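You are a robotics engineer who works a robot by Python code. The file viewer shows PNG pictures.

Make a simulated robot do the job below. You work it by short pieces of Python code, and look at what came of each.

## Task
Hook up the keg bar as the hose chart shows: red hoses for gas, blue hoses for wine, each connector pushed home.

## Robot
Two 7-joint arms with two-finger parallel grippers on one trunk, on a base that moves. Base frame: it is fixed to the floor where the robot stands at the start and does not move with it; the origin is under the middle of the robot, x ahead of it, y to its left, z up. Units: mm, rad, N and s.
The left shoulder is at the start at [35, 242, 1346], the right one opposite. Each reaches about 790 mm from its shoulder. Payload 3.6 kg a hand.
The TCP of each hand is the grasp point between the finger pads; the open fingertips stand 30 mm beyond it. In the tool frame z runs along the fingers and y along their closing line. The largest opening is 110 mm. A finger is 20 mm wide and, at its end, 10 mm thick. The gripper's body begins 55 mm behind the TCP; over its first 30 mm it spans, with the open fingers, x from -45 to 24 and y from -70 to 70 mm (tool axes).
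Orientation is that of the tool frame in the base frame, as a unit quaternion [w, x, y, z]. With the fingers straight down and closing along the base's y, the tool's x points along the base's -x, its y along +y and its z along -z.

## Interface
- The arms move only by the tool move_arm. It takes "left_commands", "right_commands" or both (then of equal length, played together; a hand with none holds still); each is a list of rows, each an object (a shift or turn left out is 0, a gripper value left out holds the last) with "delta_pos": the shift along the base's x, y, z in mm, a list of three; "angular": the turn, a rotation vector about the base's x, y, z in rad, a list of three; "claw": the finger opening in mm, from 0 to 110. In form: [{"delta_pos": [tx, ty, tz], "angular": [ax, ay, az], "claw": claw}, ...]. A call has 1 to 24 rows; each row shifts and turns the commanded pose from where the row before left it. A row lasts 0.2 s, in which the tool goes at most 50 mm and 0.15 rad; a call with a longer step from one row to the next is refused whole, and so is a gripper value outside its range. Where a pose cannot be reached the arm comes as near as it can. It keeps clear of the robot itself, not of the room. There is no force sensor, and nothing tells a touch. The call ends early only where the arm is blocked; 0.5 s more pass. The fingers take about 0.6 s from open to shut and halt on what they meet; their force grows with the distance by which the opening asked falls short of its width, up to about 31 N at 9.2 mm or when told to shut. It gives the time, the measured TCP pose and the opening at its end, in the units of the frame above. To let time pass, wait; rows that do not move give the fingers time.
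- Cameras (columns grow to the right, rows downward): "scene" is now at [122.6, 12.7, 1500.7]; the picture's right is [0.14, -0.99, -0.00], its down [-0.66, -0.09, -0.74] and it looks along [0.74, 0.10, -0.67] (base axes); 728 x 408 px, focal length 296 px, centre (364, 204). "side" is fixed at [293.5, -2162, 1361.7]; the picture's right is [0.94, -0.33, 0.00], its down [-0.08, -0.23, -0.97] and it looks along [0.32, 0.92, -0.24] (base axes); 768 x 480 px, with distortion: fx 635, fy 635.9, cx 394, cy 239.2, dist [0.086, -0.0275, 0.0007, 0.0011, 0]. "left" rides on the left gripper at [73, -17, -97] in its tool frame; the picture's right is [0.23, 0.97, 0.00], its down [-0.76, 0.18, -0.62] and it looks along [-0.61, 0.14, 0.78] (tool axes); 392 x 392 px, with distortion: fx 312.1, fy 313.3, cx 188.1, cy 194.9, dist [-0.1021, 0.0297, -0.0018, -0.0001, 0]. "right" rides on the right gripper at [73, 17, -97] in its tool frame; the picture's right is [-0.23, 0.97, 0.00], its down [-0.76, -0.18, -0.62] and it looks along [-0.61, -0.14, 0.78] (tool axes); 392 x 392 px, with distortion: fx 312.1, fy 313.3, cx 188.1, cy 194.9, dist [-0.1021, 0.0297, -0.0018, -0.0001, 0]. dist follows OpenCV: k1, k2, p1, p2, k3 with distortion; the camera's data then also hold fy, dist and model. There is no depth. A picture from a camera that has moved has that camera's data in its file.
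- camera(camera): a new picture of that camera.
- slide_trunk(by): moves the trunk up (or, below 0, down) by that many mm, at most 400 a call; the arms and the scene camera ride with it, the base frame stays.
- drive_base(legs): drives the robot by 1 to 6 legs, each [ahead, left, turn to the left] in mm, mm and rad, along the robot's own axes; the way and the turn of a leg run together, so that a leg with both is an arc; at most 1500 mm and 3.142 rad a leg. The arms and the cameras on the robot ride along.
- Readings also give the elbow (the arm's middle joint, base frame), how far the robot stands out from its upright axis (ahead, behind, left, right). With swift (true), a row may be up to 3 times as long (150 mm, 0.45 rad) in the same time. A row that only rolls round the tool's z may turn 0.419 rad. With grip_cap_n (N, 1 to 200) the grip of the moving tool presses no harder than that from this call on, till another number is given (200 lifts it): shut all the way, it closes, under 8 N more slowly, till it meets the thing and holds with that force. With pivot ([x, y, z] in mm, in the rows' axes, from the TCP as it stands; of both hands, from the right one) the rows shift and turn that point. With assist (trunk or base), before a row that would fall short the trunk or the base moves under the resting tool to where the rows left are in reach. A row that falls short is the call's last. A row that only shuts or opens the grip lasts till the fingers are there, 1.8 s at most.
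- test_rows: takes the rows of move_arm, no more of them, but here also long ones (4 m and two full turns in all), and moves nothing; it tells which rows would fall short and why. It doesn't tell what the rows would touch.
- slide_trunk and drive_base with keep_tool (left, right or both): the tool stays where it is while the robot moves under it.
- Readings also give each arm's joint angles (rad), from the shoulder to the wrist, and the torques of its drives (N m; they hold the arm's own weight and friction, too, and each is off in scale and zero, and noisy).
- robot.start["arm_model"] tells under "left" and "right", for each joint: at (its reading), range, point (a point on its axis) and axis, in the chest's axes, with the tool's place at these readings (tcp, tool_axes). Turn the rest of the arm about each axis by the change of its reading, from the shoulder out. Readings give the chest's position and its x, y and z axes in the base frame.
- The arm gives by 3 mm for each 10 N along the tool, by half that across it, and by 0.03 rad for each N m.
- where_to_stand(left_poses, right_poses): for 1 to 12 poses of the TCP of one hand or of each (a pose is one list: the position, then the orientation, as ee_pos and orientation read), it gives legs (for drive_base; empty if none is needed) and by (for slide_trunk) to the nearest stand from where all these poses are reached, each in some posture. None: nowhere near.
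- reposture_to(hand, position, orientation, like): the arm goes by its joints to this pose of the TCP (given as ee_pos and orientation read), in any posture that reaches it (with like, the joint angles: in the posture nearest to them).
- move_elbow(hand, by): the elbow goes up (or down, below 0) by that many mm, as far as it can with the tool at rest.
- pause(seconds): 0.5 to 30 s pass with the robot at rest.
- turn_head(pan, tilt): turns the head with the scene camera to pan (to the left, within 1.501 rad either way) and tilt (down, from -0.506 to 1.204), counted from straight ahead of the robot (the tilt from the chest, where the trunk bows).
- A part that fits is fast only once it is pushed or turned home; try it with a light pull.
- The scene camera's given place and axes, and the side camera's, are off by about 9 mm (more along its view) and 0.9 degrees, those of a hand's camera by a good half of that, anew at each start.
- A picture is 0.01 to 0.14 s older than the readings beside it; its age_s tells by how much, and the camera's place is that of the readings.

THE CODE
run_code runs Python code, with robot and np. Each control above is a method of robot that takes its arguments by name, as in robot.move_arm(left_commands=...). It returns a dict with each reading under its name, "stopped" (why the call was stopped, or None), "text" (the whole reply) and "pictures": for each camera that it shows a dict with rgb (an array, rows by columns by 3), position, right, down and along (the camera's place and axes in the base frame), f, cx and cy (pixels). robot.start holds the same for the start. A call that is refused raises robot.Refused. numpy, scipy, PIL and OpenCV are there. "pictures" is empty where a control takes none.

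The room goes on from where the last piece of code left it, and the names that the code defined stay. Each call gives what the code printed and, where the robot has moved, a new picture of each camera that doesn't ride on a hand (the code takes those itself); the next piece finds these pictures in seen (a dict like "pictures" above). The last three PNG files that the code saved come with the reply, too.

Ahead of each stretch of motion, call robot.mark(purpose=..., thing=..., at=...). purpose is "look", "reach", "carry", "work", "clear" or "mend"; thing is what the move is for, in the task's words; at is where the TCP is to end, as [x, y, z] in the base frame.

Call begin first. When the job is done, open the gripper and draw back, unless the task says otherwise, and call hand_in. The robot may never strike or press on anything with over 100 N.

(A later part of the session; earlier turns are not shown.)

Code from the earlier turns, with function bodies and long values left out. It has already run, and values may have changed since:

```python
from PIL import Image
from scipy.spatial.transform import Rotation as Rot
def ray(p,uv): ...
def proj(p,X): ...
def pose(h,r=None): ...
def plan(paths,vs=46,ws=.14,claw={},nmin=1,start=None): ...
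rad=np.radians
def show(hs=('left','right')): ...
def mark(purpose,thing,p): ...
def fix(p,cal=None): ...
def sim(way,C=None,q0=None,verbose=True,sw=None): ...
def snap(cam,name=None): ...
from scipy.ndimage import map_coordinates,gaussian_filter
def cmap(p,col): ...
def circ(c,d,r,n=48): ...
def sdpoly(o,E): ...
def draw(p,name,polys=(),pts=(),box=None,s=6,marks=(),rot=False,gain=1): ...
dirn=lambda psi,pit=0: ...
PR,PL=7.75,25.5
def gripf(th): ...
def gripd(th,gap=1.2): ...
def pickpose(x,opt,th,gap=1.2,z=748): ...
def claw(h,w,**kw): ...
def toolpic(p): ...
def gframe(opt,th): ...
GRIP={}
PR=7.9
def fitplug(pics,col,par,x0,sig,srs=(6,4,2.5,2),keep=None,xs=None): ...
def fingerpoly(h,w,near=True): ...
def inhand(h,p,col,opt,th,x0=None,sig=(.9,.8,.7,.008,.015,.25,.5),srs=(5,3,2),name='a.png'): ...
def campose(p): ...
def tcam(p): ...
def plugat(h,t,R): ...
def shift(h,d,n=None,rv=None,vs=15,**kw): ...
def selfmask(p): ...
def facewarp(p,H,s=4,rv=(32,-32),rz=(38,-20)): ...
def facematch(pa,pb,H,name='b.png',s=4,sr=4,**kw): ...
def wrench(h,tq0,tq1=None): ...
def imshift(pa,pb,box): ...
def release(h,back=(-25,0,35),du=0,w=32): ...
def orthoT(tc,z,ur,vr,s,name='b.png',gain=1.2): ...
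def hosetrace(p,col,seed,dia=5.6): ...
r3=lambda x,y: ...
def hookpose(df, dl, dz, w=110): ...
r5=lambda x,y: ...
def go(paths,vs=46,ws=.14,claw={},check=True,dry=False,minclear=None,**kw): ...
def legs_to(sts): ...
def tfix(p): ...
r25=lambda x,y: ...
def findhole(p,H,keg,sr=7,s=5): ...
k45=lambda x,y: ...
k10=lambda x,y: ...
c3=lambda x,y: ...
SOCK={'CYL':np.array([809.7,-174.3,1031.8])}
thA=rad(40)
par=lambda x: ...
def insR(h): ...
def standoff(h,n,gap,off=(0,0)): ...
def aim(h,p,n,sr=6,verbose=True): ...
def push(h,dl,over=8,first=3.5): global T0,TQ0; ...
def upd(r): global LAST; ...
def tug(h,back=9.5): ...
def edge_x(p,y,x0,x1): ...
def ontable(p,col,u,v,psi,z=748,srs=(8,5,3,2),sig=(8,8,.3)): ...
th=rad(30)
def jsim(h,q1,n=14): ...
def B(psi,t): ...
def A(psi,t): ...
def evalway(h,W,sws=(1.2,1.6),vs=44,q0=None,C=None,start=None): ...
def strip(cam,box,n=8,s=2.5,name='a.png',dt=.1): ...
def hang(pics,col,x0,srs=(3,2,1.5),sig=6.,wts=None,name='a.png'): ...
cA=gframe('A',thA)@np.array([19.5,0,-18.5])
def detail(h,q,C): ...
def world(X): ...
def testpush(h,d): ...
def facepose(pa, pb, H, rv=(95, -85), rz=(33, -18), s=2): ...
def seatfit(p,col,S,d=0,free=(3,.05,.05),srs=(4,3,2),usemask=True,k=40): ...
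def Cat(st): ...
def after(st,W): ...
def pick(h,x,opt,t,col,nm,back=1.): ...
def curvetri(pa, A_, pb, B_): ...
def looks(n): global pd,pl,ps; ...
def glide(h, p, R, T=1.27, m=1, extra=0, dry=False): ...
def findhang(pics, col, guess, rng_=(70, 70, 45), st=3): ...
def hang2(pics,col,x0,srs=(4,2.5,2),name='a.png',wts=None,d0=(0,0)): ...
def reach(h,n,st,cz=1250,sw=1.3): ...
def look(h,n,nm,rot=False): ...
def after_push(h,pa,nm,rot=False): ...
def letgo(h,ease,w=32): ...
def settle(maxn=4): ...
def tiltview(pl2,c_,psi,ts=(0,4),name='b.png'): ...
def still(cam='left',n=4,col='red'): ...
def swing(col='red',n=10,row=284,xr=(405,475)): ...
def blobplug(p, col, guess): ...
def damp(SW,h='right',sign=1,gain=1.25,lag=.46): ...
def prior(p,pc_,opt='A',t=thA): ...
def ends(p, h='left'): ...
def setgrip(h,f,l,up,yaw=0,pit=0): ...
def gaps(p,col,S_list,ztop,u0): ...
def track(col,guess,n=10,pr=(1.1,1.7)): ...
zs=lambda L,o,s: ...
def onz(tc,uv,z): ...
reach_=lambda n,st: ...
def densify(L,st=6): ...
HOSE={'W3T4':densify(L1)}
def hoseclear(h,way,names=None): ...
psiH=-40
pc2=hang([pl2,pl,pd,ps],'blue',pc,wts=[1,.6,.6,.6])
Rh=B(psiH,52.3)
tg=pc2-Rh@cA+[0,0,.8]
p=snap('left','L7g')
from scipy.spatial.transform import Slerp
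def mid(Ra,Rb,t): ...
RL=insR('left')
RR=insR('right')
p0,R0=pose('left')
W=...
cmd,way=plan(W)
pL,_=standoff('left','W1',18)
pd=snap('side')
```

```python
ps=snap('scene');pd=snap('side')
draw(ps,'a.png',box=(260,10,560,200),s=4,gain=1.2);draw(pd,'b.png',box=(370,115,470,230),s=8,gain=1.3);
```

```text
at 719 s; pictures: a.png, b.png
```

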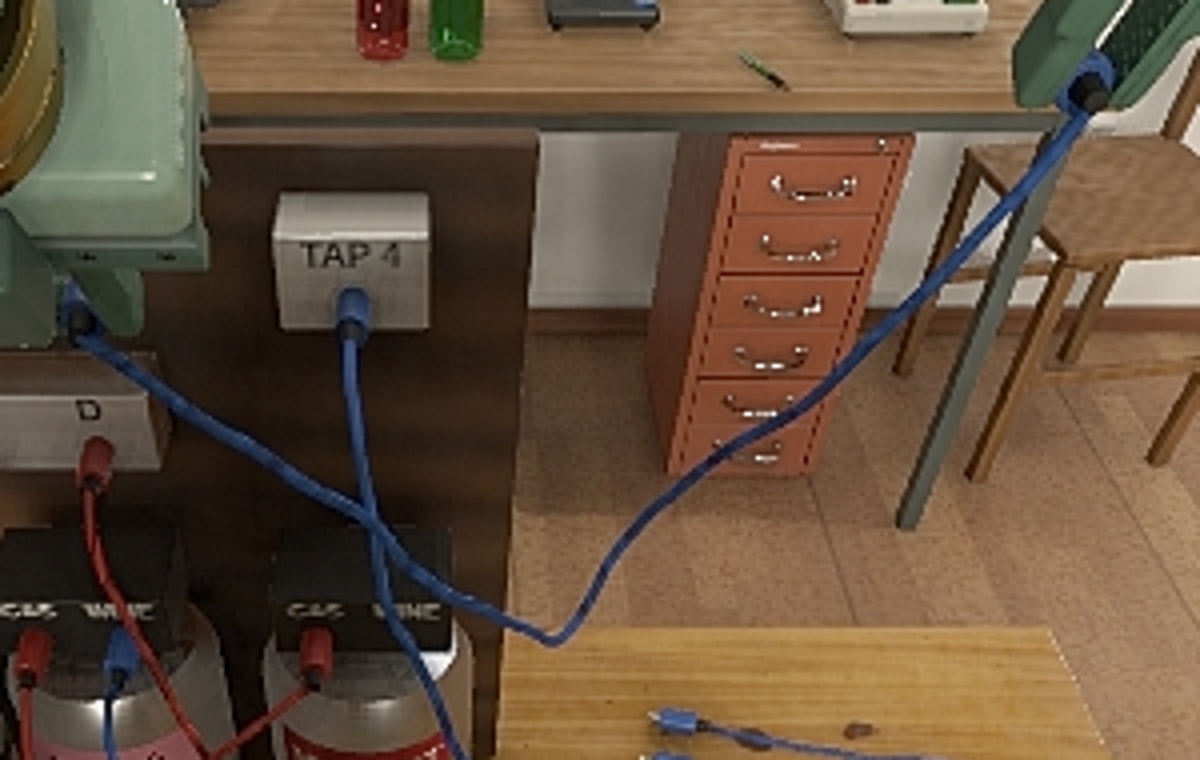

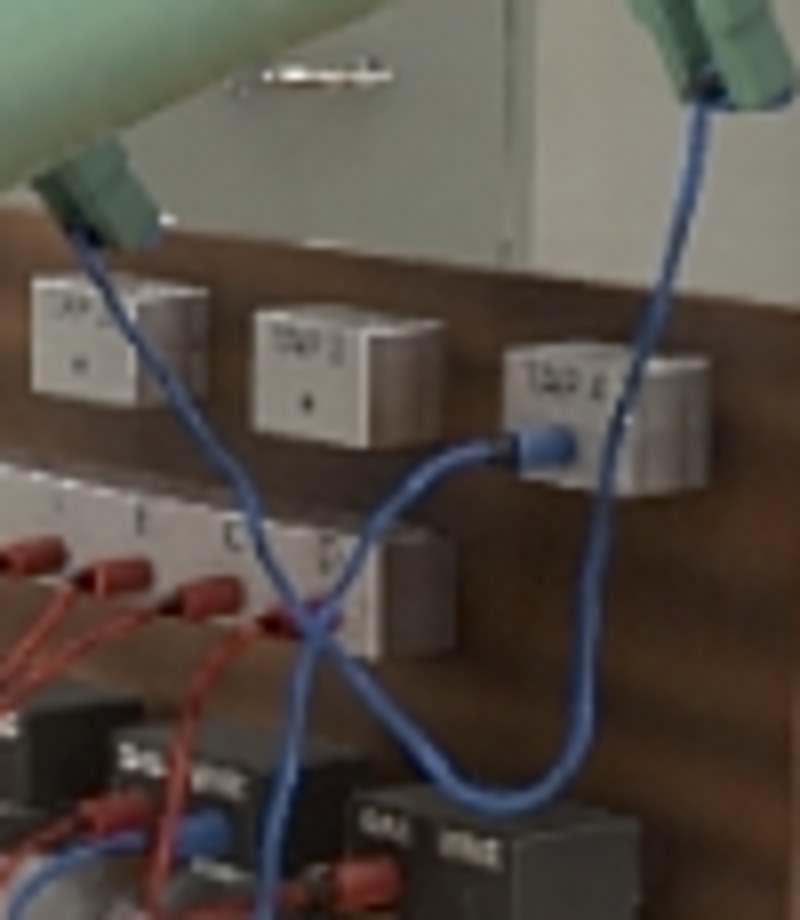

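```python
a1=zs([(100,350),(200,420),(300,485),(370,520),(420,575),(500,617),(545,638)],(260,10),4);b1=zs([(85,245),(150,360),(240,490),(270,570),(320,635),(400,730),(460,790),(500,803)],(370,115),8)
a2=zs([(570,628),(600,580),(650,515),(740,440),(830,385),(940,280),(1070,130)],(260,10),4);b2=zs([(500,803),(550,790),(582,735),(592,600),(612,450),(660,300),(700,110)],(370,115),8)
U_=np.vstack([curvetri(ps,a1,pd,b1),curvetri(ps,a2,pd,b2)]);U_=densify(U_)
for du,dz in[(0,0),(-40,0),(0,60),(-30,40),(-60,0)]:
    print(du,dz,min(np.linalg.norm((U_+[du,dv,dz])[:,None]-HOSE['W3T4'][None],axis=-1).min() for dv in range(0,300,5)).round())
```

```text
[ 673.5 -694.8 1188.2] px 0.0
[ 672.5 -724.2 1162.2] px 0.0
[ 676.3 -756.1 1131.9] px 0.0
[ 668.9 -781.7 1121.7] px 0.0
[ 673.4 -800.1 1091.2] px 0.0
[ 735.3 -837.8 1010.7] px 0.0
[ 678.3 -852.5 1052.2] px 0.0
[ 723.1 -869.9 1015.2] px 0.0
[ 738.7 -883.5 1031. ] px 0.0
[ 731.4 -899.5 1074.6] px 0.1
[ 714.1 -925.3 1124.9] px 0.0
[ 700.5 -948.8 1157.8] px 0.1
[ 693.9 -972.2 1201.1] px 0.1
[ 687.4 -991.9 1250.7] px 0.1
0 0 2.0
-40 0 2.0
0 60 2.0
-30 40 3.0
-60 0 3.0
at 719 s; pictures: none, as the robot has not moved
```

```python
r=upd(robot.drive_base(legs=legs_to([[105,-770,0],[105,-570,0],[190,-500,0]])));print(r['stopped']);show()
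ps=snap('scene','S7e');pd=snap('side','D7e');pl=snap('left','L7e')
m=proj(tfix(ps),SOCK['W1']);draw(ps,'a.png',marks=[m],box=(m[0]-110,m[1]-110,m[0]+130,m[1]+80),s=5.5,gain=1.4)
draw(pl,'b.png',marks=[proj(tcam(pl),SOCK['W1'])],s=2.6,gain=1.3);
```

```text
None
t 723.2 stand [193.436, -497.258, -0.002] chest [ 227.2 -502.1 1249.5]
left [ 677.4 -396.8 1215.7] yaw of y -0.1 tilt 39.9 w 14.4 q [2.33, 0.55, -1.91, 2.08, 1.81, -1.52, -1.13] sw 2.07 elbow [ 475.9 -120.4 1409.2] (217, 'taps')
right [ 690.6 -701.7 1285.1] yaw of y 179.6 tilt -30.1 w 14.3 q [2.22, 0.78, -1.6, 1.87, 2.19, -1.89, 1.7] sw 1.67 elbow [ 450.1 -944.  1375.1] (245, 'taps')
at 724 s; pictures: scene, side, a.png, b.png
```

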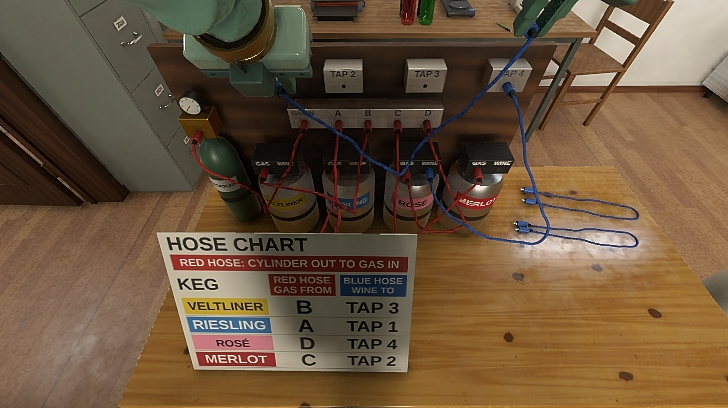

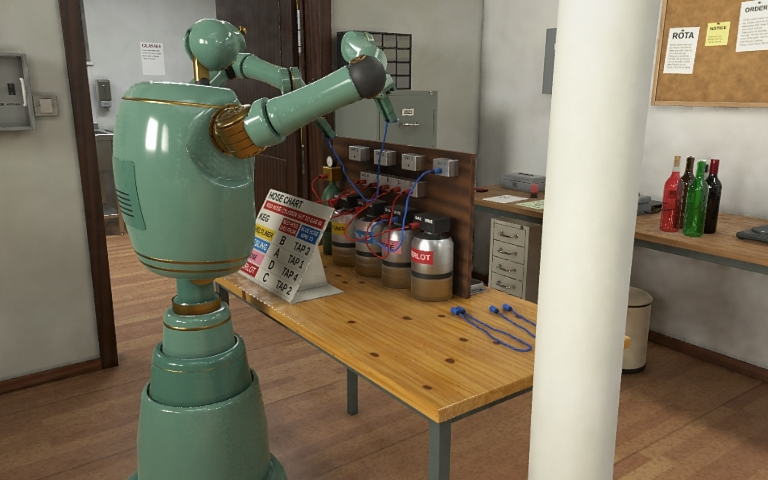

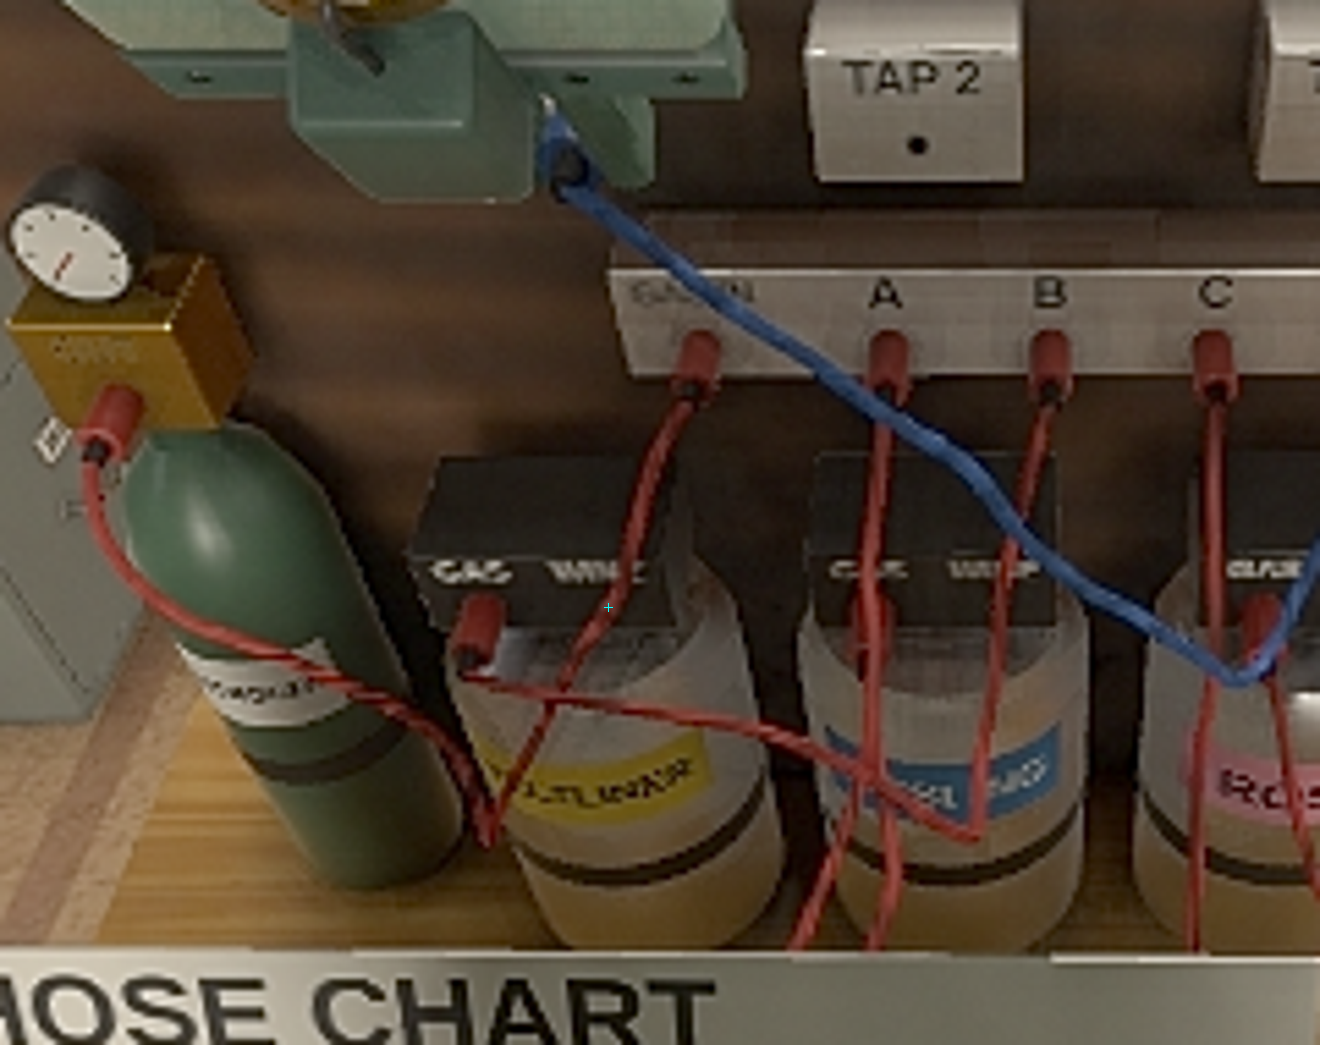

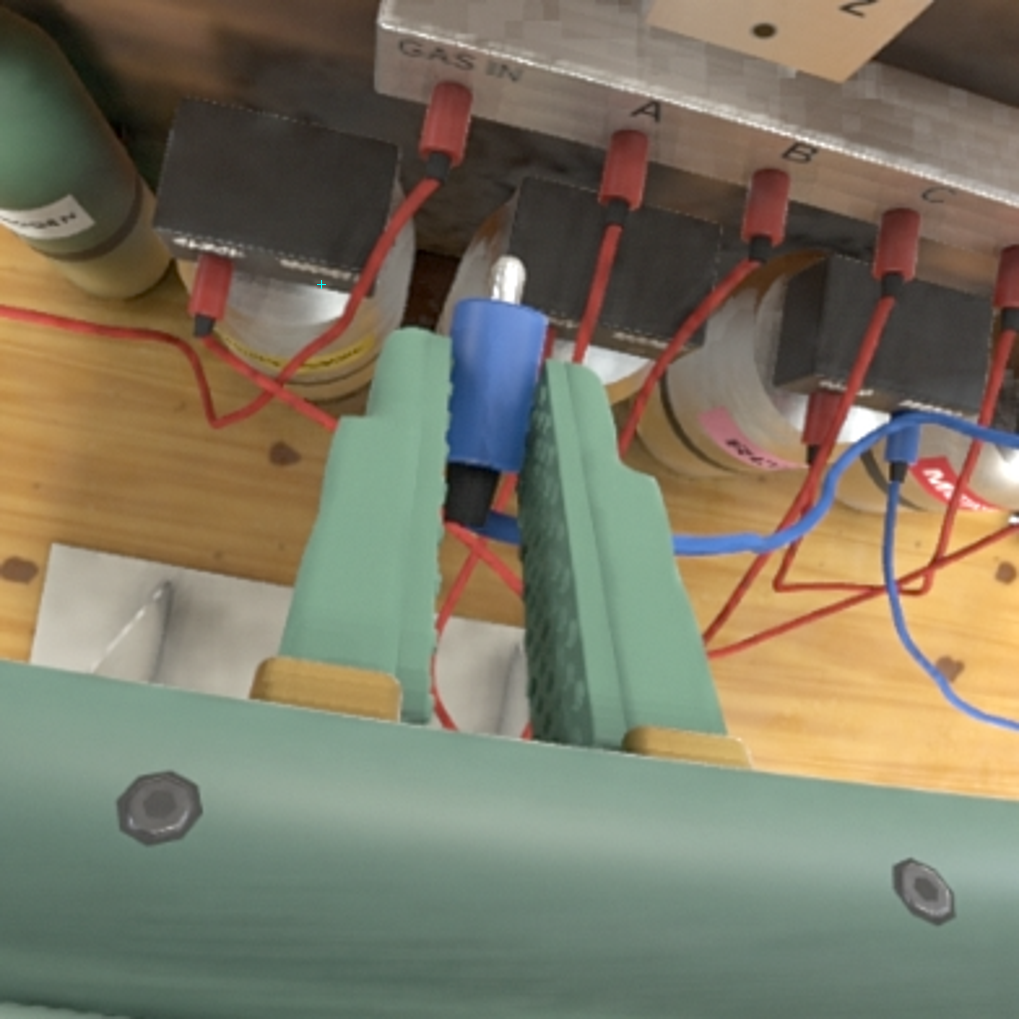

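```python
o_=(int(m[0]-110),int(m[1]-110))
INh=curvetri(ps,zs([(688,400),(655,460),(635,530),(622,590),(590,640),(560,690),(525,770),(490,838)],o_,5.5),pl,zs([(437,175),(400,215),(372,265),(345,320),(300,358),(262,400),(216,425)],(0,0),2.6));print()
GB=curvetri(ps,zs([(474,676),(520,690),(560,698),(620,708),(680,716),(780,735),(870,785),(930,822)],o_,5.5),pl,zs([(203,338),(275,388),(335,428),(450,530),(520,590),(560,620)],(0,0),2.6))
print(SOCK['W1'],SOCK['G1'],standoff('left','W1',0)[0])
```

```text
[ 800.6 -382.5 1036.5] px 0.0
[ 783.2 -370.7 1023.5] px 0.0
[ 764.9 -363.1 1006.4] px 0.0
[ 752.2 -356.9  988.9] px 0.0
[ 740.4 -344.3  975. ] px 0.0
[ 727.2 -332.8  962.5] px 0.1
[ 714.4 -315.   932. ] px 0.1
[ 706.8 -294.9  899.9] px 2.0

[ 739.3 -297.1  957.2] px 0.0
[ 730.6 -316.5  958.9] px 0.0
[ 722.4 -333.9  963.4] px 0.0
[ 711.4 -358.9  970. ] px 0.1
[ 694.9 -385.1  984.1] px 0.1
[ 670.3 -424.2 1002.1] px 0.1
[ 653.6 -454.2  996.6] px 0.0
[ 646.5 -473.3  986.3] px 2.0
[ 774.5 -342.   958.4] [ 774.5 -294.2  958.4] [ 741.9 -342.2  977.3]
at 724 s; pictures: none, as the robot has not moved
```

```python
HOSE['IN']=densify(INh);HOSE['G1B']=densify(GB)
RL=insR('left');RR=insR('right');pL,_=standoff('left','W1',18);pR,_=standoff('right','T3',35,(8,0))
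W={'left':[((708,-386,1100),RL),(pL+[0,-38,45],RL),(pL+[0,-36,3],RL),(pL+[0,-20,0],RL),(pL,RL)],
   'right':[((720,-660,1215),RR),(pR+[-15,-5,12],RR),(pR,RR)]}
cmd,way=plan(W,vs=26);print(hoseclear('left',way['left']));print(np.array([w[0] for w in way['left']]).round())
go(W,vs=26)
p,H,dl=look('left','W1','L7h');testpush('left',dl[0]+10);show()
```

```text
{'W3T4': (210, 10, [671.0, -438.0, 1022.0], np.float64(10.0)), 'IN': (63, 11, [693.0, -355.0, 1036.0], np.float64(10.0)), 'G1B': (6, 11, [671.0, -415.0, 1018.0], np.float64(10.0))}
[[ 677. -397. 1216.]
 [ 681. -395. 1201.]
 [ 688. -393. 1177.]
 [ 694. -391. 1153.]
 [ 700. -389. 1129.]
 [ 707. -386. 1105.]
 [ 712. -385. 1080.]
 [ 717. -383. 1056.]
 [ 722. -381. 1031.]
 [ 724. -379. 1007.]
 [ 724. -378.  982.]
 [ 724. -355.  977.]
 [ 724. -342.  977.]]
left rows 12 bad [] clear (47, 'chart', 11) maxdq 0.08 q [1.84, 0.57, -2.22, 1.95, 1.0, -1.19, -1.0] elbow [ 521.2 -112.2 1279. ]
right rows 12 bad [] clear (82, 'taps', 12) maxdq 0.05 q [1.82, 0.48, -1.6, 1.64, 1.73, -1.68, 1.71] elbow [ 533.1 -862.5 1290.9]
arm-arm 162
left at [ 723.4 -341.5  977.8] err [-0.4  0.7  0.5] rot err [ 0.1  0.1 -0.1] w 14.4
right at [ 769.8 -609.7 1141.6] err [0.9 0.1 1.9] rot err [0.  0.1 0.1] w 14.3
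W1 hole [ 776.  -343.2  958.9] map [ 774.5 -342.   958.4] score 0.44 plug face [ 755.7 -341.3  959.6] dir [1.0, -0.001, -0.003] delta [20.4 -1.9 -0.7]
every row is in reach
t 729.9 stand [193.311, -497.323, -0.002] chest [ 227.2 -503.1 1250.8]
left [ 723.4 -341.5  977.8] yaw of y -0.1 tilt 39.9 w 14.4 q [1.77, 0.62, -2.13, 1.96, 1.01, -1.25, -1.05] sw 1.97 elbow [ 518.6 -101.  1261.8] (46, 'chart')
right [ 769.8 -609.7 1141.6] yaw of y -179.9 tilt -29.9 w 14.3 q [1.87, 0.48, -1.66, 1.65, 1.74, -1.62, 1.7] sw 1.73 elbow [ 532.6 -861.1 1303.6] (83, 'taps')
at 730 s; pictures: scene, side, a.png
```

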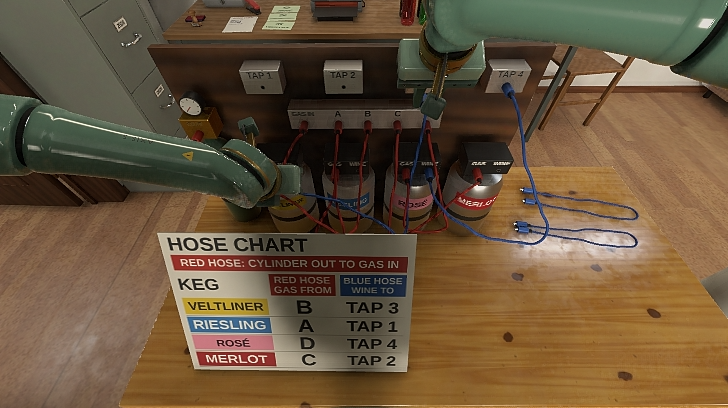

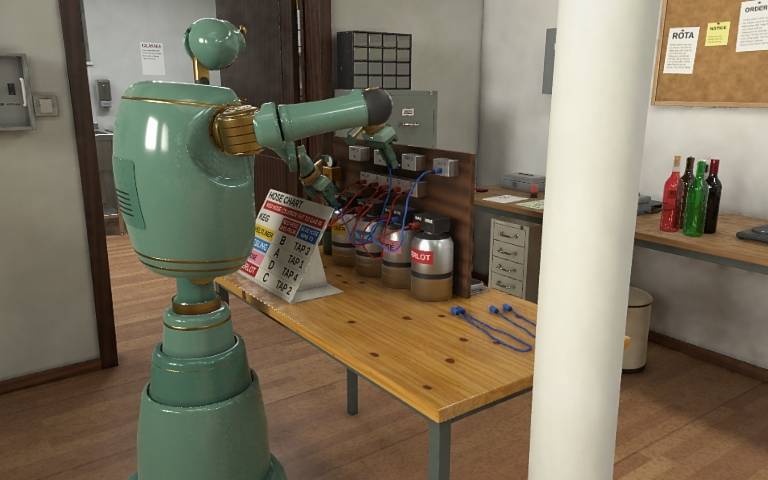

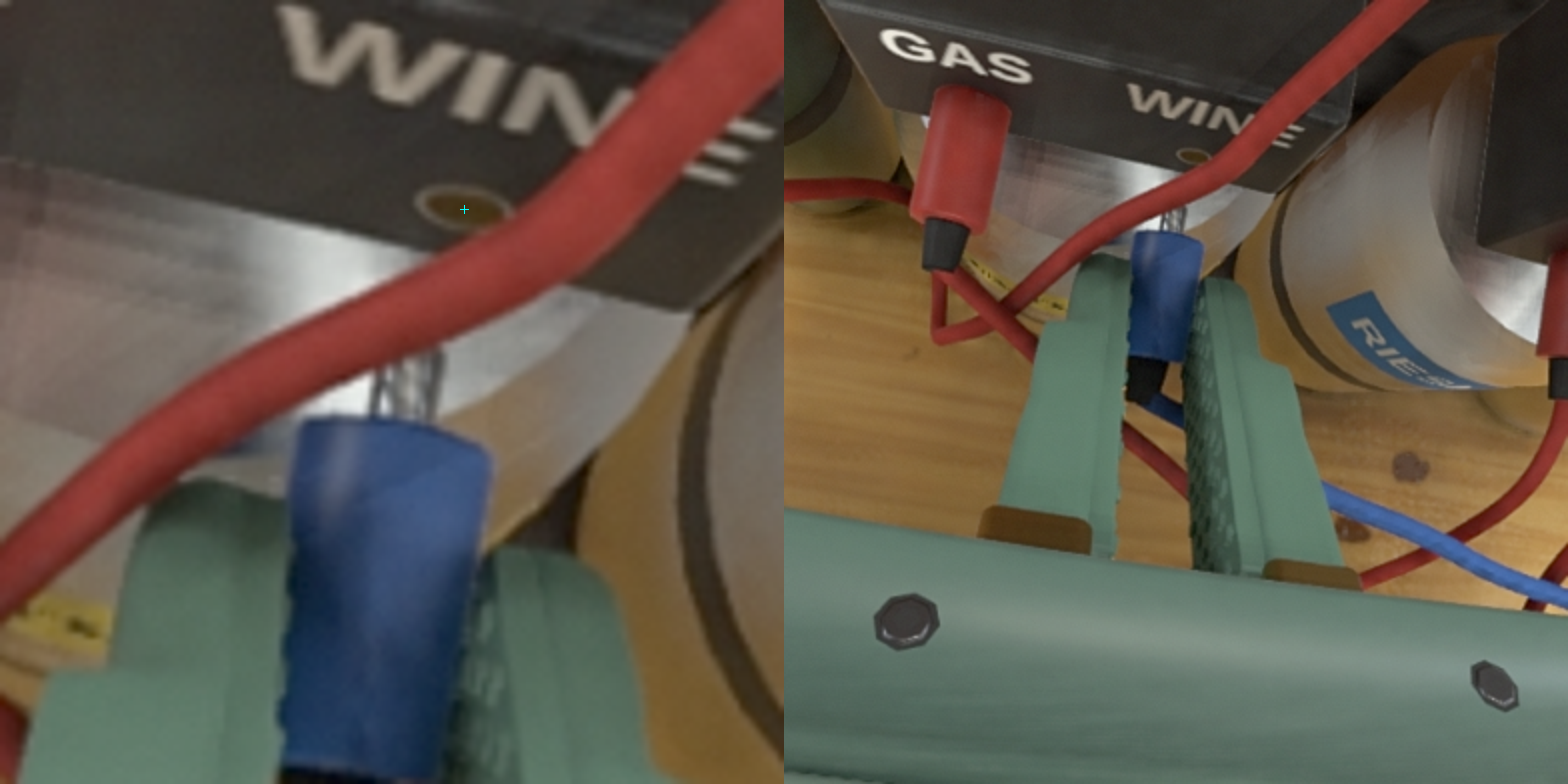

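```python
tc=tcam(p);M=cmap(p,'red');I=np.asarray(p['rgb'],float);Rm=(I[...,0]-I[...,1])/(I.sum(2)+10)
def widths(p,poly,Rm,n=14):
    tc=tcam(p);poly=np.array(poly,float);s=np.r_[0,np.cumsum(np.linalg.norm(np.diff(poly,axis=0),axis=1))];out=[]
    for t in np.linspace(2,s[-1]-2,n):
        f=lambda t:np.array([np.interp(t,s,poly[:,0]),np.interp(t,s,poly[:,1])]);c=f(t);d=f(t+2)-f(t-2);d/=np.linalg.norm(d);nn=np.array([-d[1],d[0]]);k=np.arange(-14,14,.1)
        pr=np.mean([map_coordinates(Rm,(c+d*j+k[:,None]*nn).T[::-1],order=3) for j in(-1.5,0,1.5)],0);g=np.gradient(gaussian_filter(pr,6));a_,b_=k[:140][g[:140].argmax()],k[140:][g[140:].argmin()]
        o,v1=ray(tc,c+a_*nn);o,v2=ray(tc,c+b_*nn);v1/=np.linalg.norm(v1);v2/=np.linalg.norm(v2);v=(v1+v2)/np.linalg.norm(v1+v2);out.append((o,v,np.linalg.norm(v1-v2),b_-a_))
    return out
z2=lambda L:[((x-784+.5)/2-.5,(y+.5)/2-.5) for x,y in L]
ref=widths(p,z2([(962,292),(990,315),(1025,345)]),Rm,4)
for o,v,w,px_ in ref: print('ref',o+v*(958.5-o[2])/v[2],'dia',w*(958.5-o[2])/v[2],px_)
dia=np.median([w*(958.5-o[2])/v[2] for o,v,w,_ in ref])
for o,v,w,px_ in widths(p,z2([(1400,10),(1330,72),(1265,125),(1228,168),(1180,192),(1120,220),(1075,250),(1030,290)]),Rm,16): print(o+v*dia/w,round(px_,1))
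print(tc['position'])
```

```text
ref [ 737.6 -301.8  958.5] dia 4.687492961315443 11.299999999999962
ref [ 734.8 -306.2  958.5] dia 4.11335355919137 9.899999999999967
ref [ 731.9 -310.4  958.5] dia 4.410440082696203 10.599999999999964
ref [ 729.2 -314.7  958.5] dia 4.545364546360678 10.899999999999961
[ 782.3 -361.7 1011.3] 15.5
[ 764.8 -350.7 1029.3] 20.3
[ 762.6 -348.9 1027.9] 20.1
[ 760.7 -347.2 1026. ] 19.8
[ 759.6 -346.  1022.4] 19.0
[ 761.3 -346.  1013.4] 17.0
[ 759.6 -345.  1009. ] 16.1
[ 751.6 -340.5 1018.1] 18.3
[ 758.2 -341.9  995.2] 14.3
[ 757.1 -338.8  989.3] 13.6
[ 756.4 -335.2  981.8] 12.8
[ 754.2 -330.9  978.2] 12.5
[ 748.8 -326.6  983.6] 13.2
[ 746.5 -322.8  976.8] 12.5
[ 744.8 -318.5  964. ] 11.3
[ 740.6 -314.4  958.5] 10.9
[ 718.2 -325.1 1091.1]
at 730 s; pictures: none, as the robot has not moved
```

```python
mark('work','blue hose connector into VELTLINER keg WINE',pose('left')[0]+dl)
push('left',[dl[0]-.4,dl[1],dl[2]],over=10.5,first=5.5)
pb=after_push('left',p,'L7i');show()
```

```text
left asked 30.5 moved [17.1 -1.9  1.7] force [15.  -0.7  2.5] w 14.9
face [ 775.  -343.   959.3] plug shift in grip [-0.4, 1.49, 0.88]
t 731.8 stand [192.995, -497.327, -0.002] chest [ 221.4 -501.4 1251.3]
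left [ 740.5 -343.4  979.5] yaw of y 0.2 tilt 38.3 w 14.9 q [1.78, 0.58, -2.12, 1.86, 1.08, -1.19, -1.15] sw 1.98 elbow [ 519.1 -110.9 1264.8] (64, 'chart')
right [ 765.4 -609.  1142.9] yaw of y -179.9 tilt -30.3 w 14.3 q [1.87, 0.48, -1.66, 1.65, 1.74, -1.62, 1.7] sw 1.73 elbow [ 532.6 -861.1 1303.6] (90, 'taps')
at 732 s; pictures: scene, side, a.png
```

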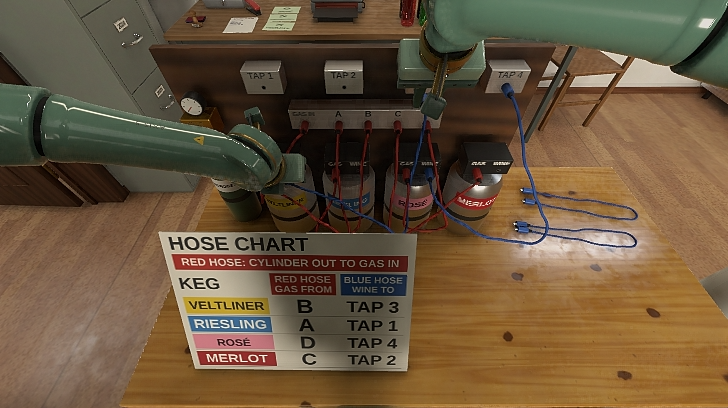

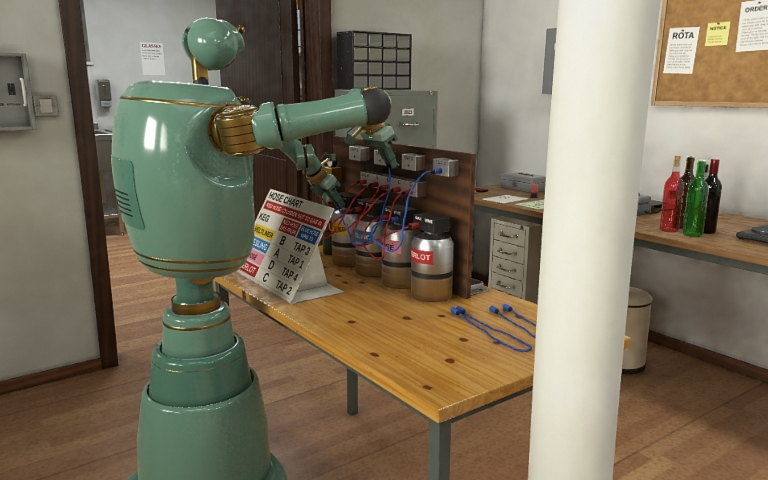

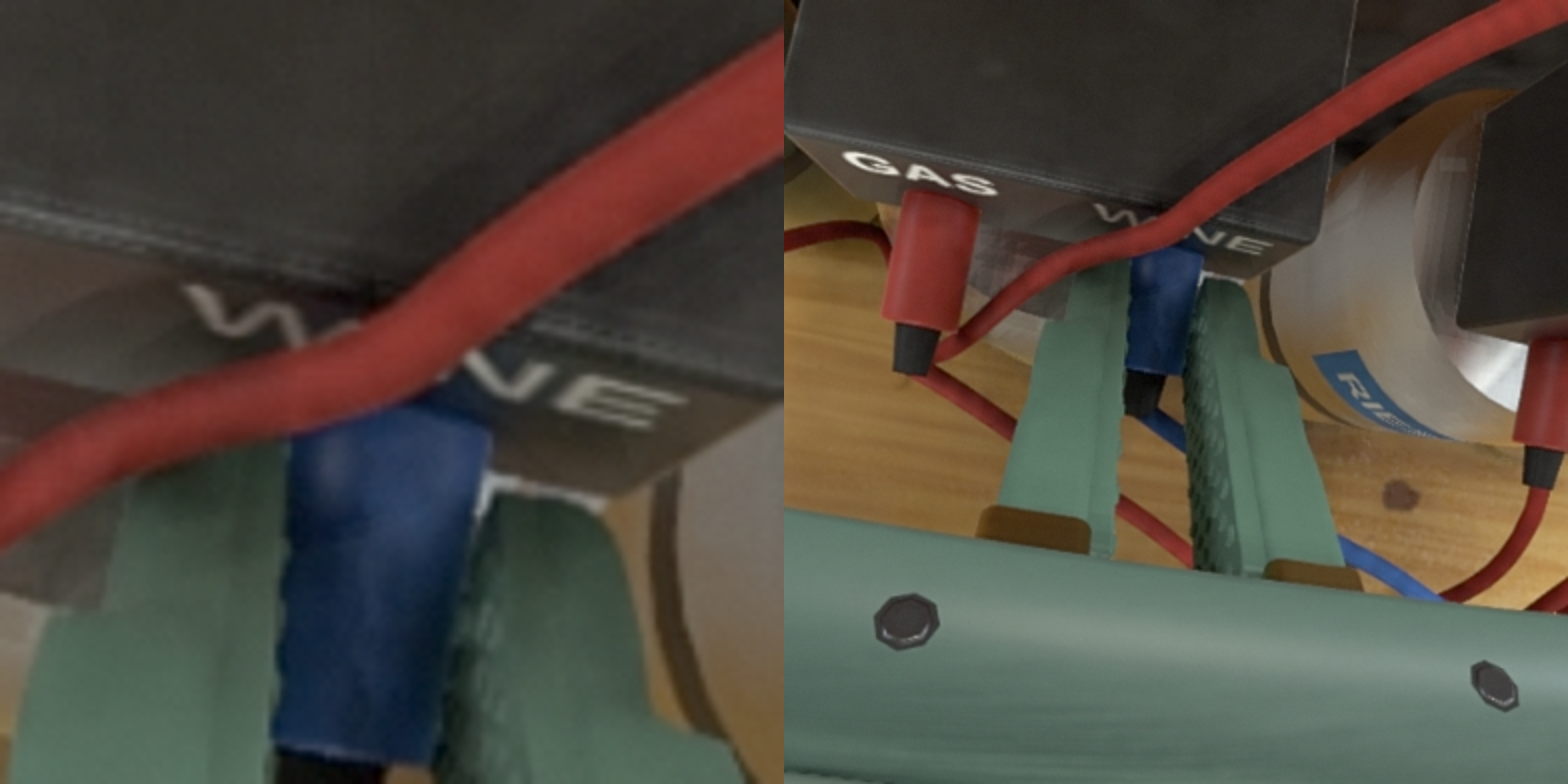

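```python
mark('clear','blue hose connector in VELTLINER keg WINE',pose('left')[0]+[-60,0,140])
letgo('left',12,w=27)
p=snap('left','L7j');draw(p,'a.png',box=(30,50,290,260),s=4,gain=1.3)
r1=seatfit(p,'red',SOCK['G1'],free=(3,1.5,.05));r2=seatfit(p,'blue',SOCK['W1'],free=(3,1.5,.05));print(r1[:2],r2[:2])
Image.fromarray(np.hstack([r1[2],r2[2]])).save('b.png')
pa=snap('right','R7h');H,dl,m,sc=aim('right',pa,'T3');draw(pa,'c.png',marks=[m],s=2.5,gain=1.3,rot=True);
```

```text
left open 27.1 [ 742.5 -343.5  976.7]
(array([ 0.9, -0.3, -0. ]), 0.5998317815823242) (array([ 0.7, -0.9, -0. ]), 0.9236945683016224)
T3 hole [ 834.9 -618.1 1115.1] map [ 835.  -617.8 1115.2] score 1.00 plug face [ 799.5 -609.3 1116.4] dir [1.0, 0.002, -0.002] delta [35.5 -8.8 -1.3]
at 733 s; pictures: scene, side, a.png, b.png, c.png
```

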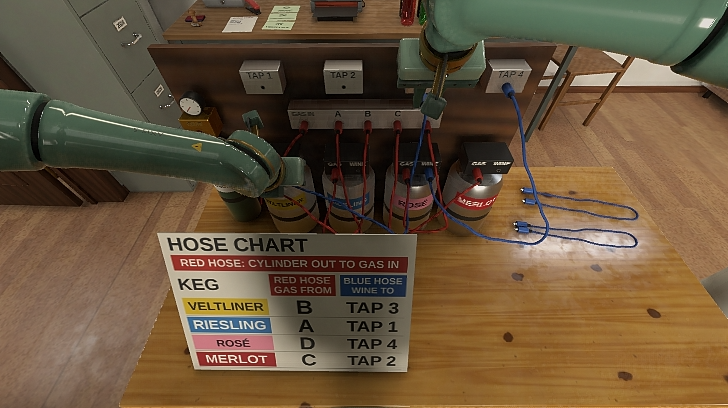

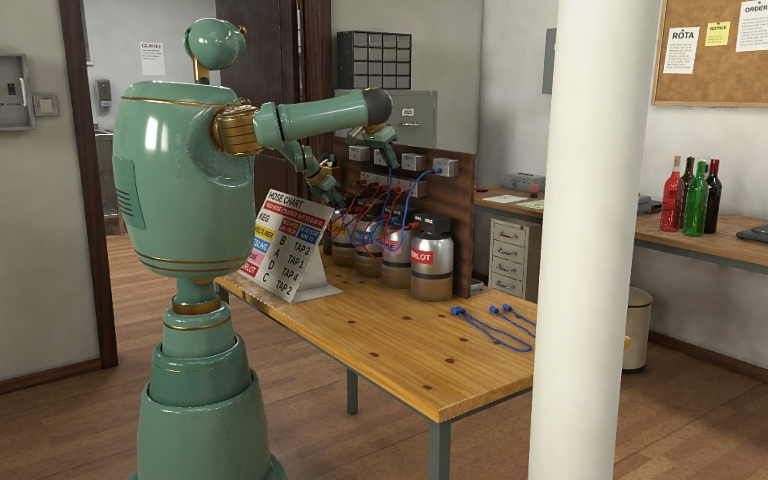

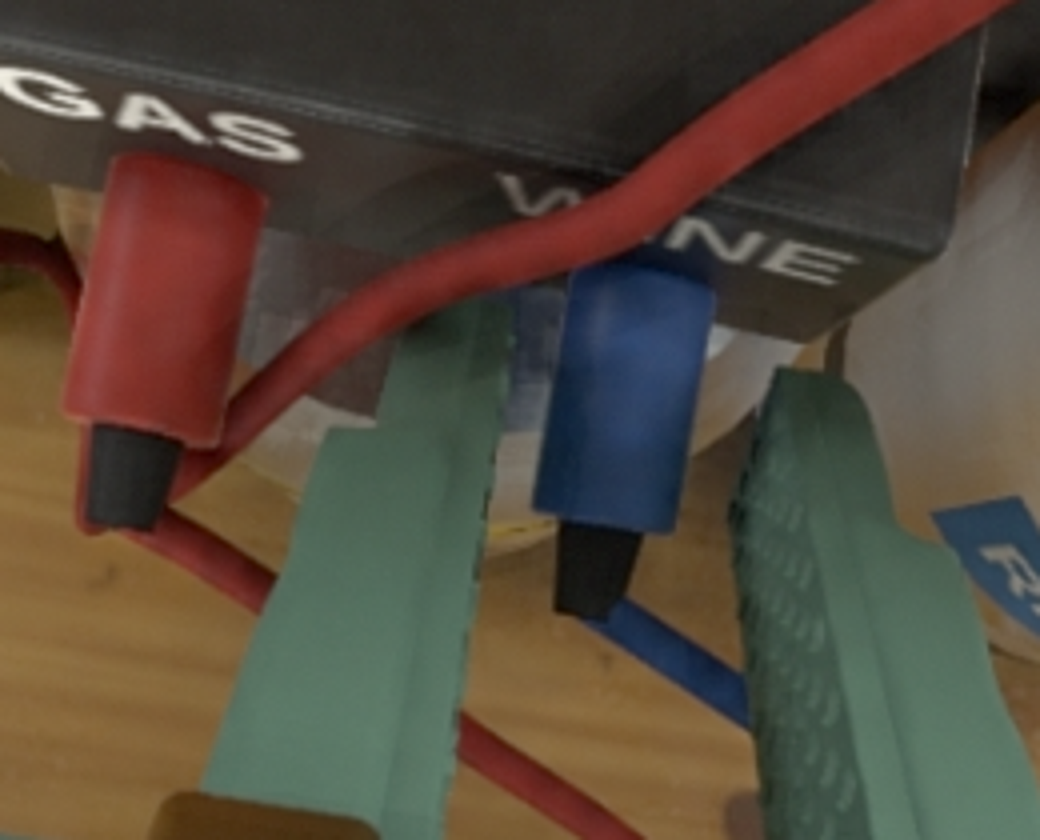

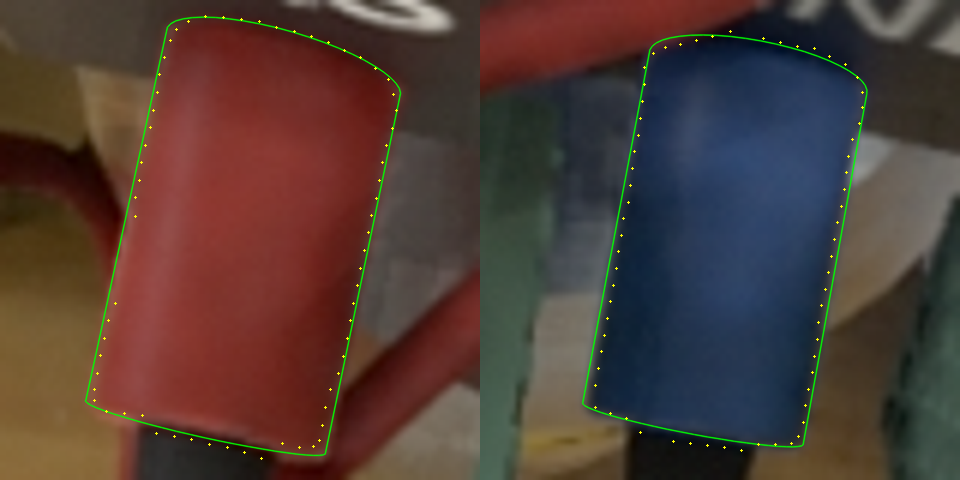

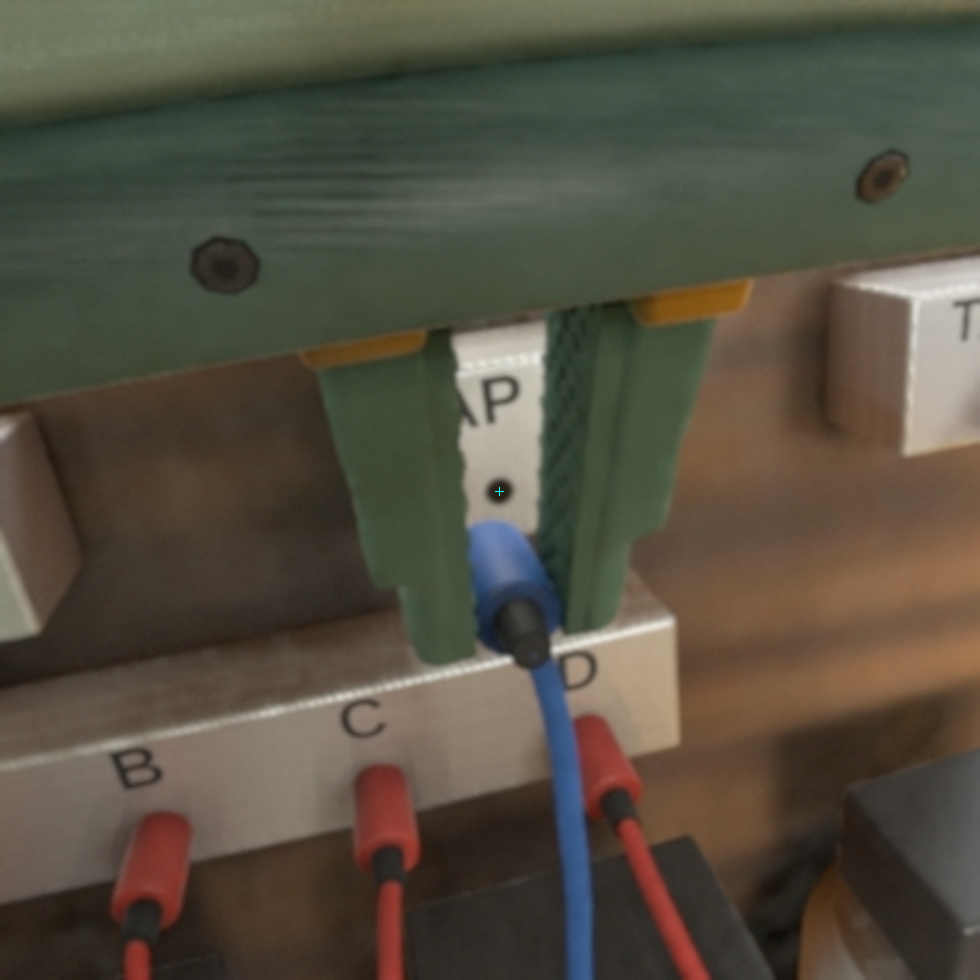

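```python
inhand('right',pa,'blue','B',th,x0=[18.4,0,-24.5],name='c.png')
q=toolpic(pa);tcq=fix(q);G=gframe('B',th);ims=[];x=GRIP['right']['x']
for f_,l_,u_,yw,pt in [tuple(x[:5]),(18.4,-.2,-24.5,0,0),(18.4,-.2,-24.5,0,rad(1.5))]:
    c=G@np.array([f_,l_,u_]);d=G@dirn(yw,pt);m=proj(tcq,c)
    ims.append(draw(q,None,[proj(tcq,circ(c-d*PL/2,d,PR)),proj(tcq,circ(c+d*PL/2,d,PR)),proj(tcq,circ(c-d*(PL/2+10),d,3.4))],box=(m[0]-32,m[1]-48,m[0]+32,m[1]+40),s=8,gain=1.5))
Image.fromarray(np.hstack(ims)).save('a.png')
```

```text
right in hand f,l,up [ 18.7  -0.8 -24.3] prior [ 18.4   0.  -24.5] yaw,pitch [ 0.1 -0.6] R,L [ 7.8 25.2] res 0.31 36
at 733 s; pictures: c.png, a.png
```

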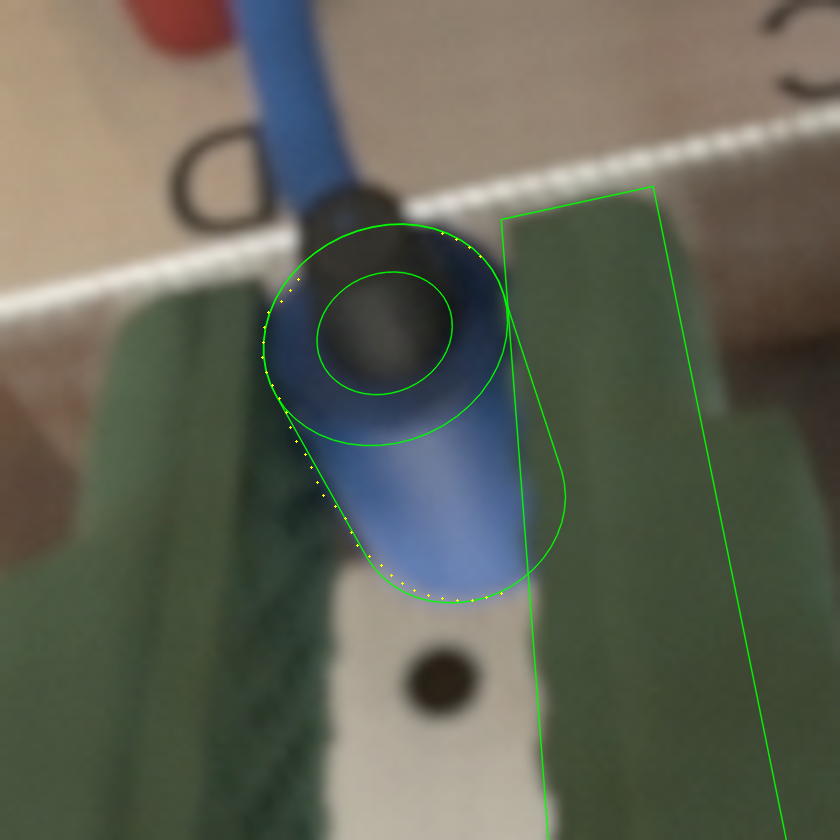

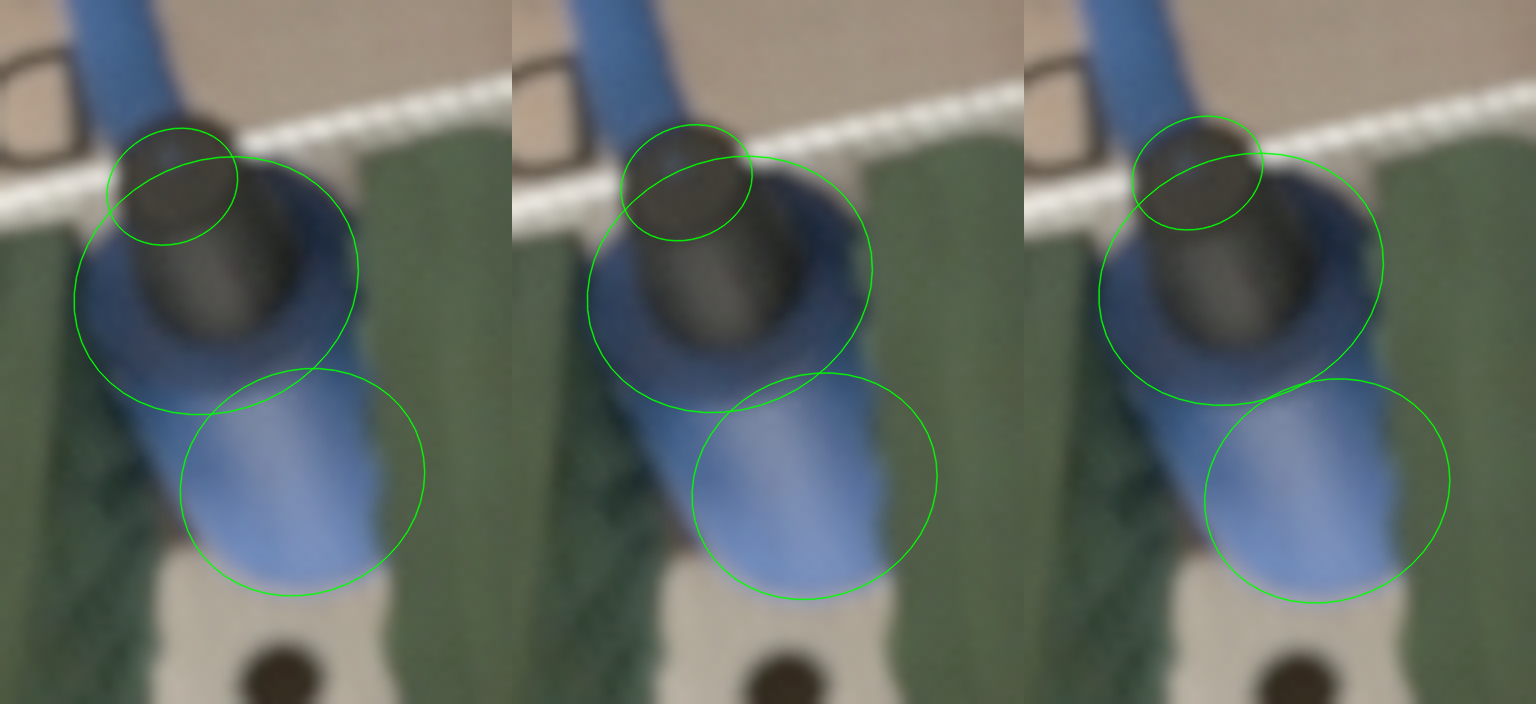

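```python
setgrip('right',18.4,-.3,-24.5,0,rad(.2))
H,dl,m,sc=aim('right',pa,'T3')
p0=pose('left')[0];RL0=A(0,40);pr0,Rr0=pose('right')
mark('work','blue hose connector into TAP 3',pr0+dl)
go({'left':[(p0+[-28,0,34],RL0),(p0+[-50,-15,100],RL0),((680,-390,1140),RL0)],'right':[(pr0+dl-[15.5,0,0],Rr0)]},vs=38)
pb=snap('right','R7i');dd,cc=facematch(pa,pb,H);f,d=plugat('right',*campose(pb));print('match',dd,cc,'face',f,d,'delta',H+dd-f);testpush('right',25)
draw(pb,'a.png',marks=[proj(tcam(pb),H+dd)],s=2.5,gain=1.3,rot=True);
pl=snap('left','L7k');draw(pl,'c.png',s=2.6,gain=1.3);
```

```text
T3 hole [ 834.9 -618.1 1115.1] map [ 835.  -617.8 1115.2] score 1.00 plug face [ 799.5 -609.6 1116.4] dir [1.0, 0.002, 0.001] delta [35.5 -8.5 -1.3]
left rows 6 bad [] clear (58, 'chart', 1) maxdq 0.12 q [2.11, 0.57, -1.92, 2.14, 1.56, -1.54, -1.01] elbow [ 501.8 -115.4 1357.8]
right rows 6 bad [] clear (68, 'taps', 6) maxdq 0.02 q [1.86, 0.47, -1.67, 1.55, 1.74, -1.58, 1.6] elbow [ 532.1 -858.1 1302.9]
arm-arm 118
left at [ 680.5 -391.2 1141.1] err [ 0.5 -1.2  1.1] rot err [ 0.3 -0.  -0.3] w 27.1
right at [ 788.8 -618.7 1138.6] err [ 0.3 -0.7 -1.4] rot err [0. 0. 0.] w 14.3
match [ 0.  -0.1  0.1] 0.9262800317299905 face [ 819.3 -619.2 1113.8] [1. 0. 0.] delta [15.6  1.   1.4]
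every row is in reach
at 735 s; pictures: scene, side, b.png, a.png, c.png
```

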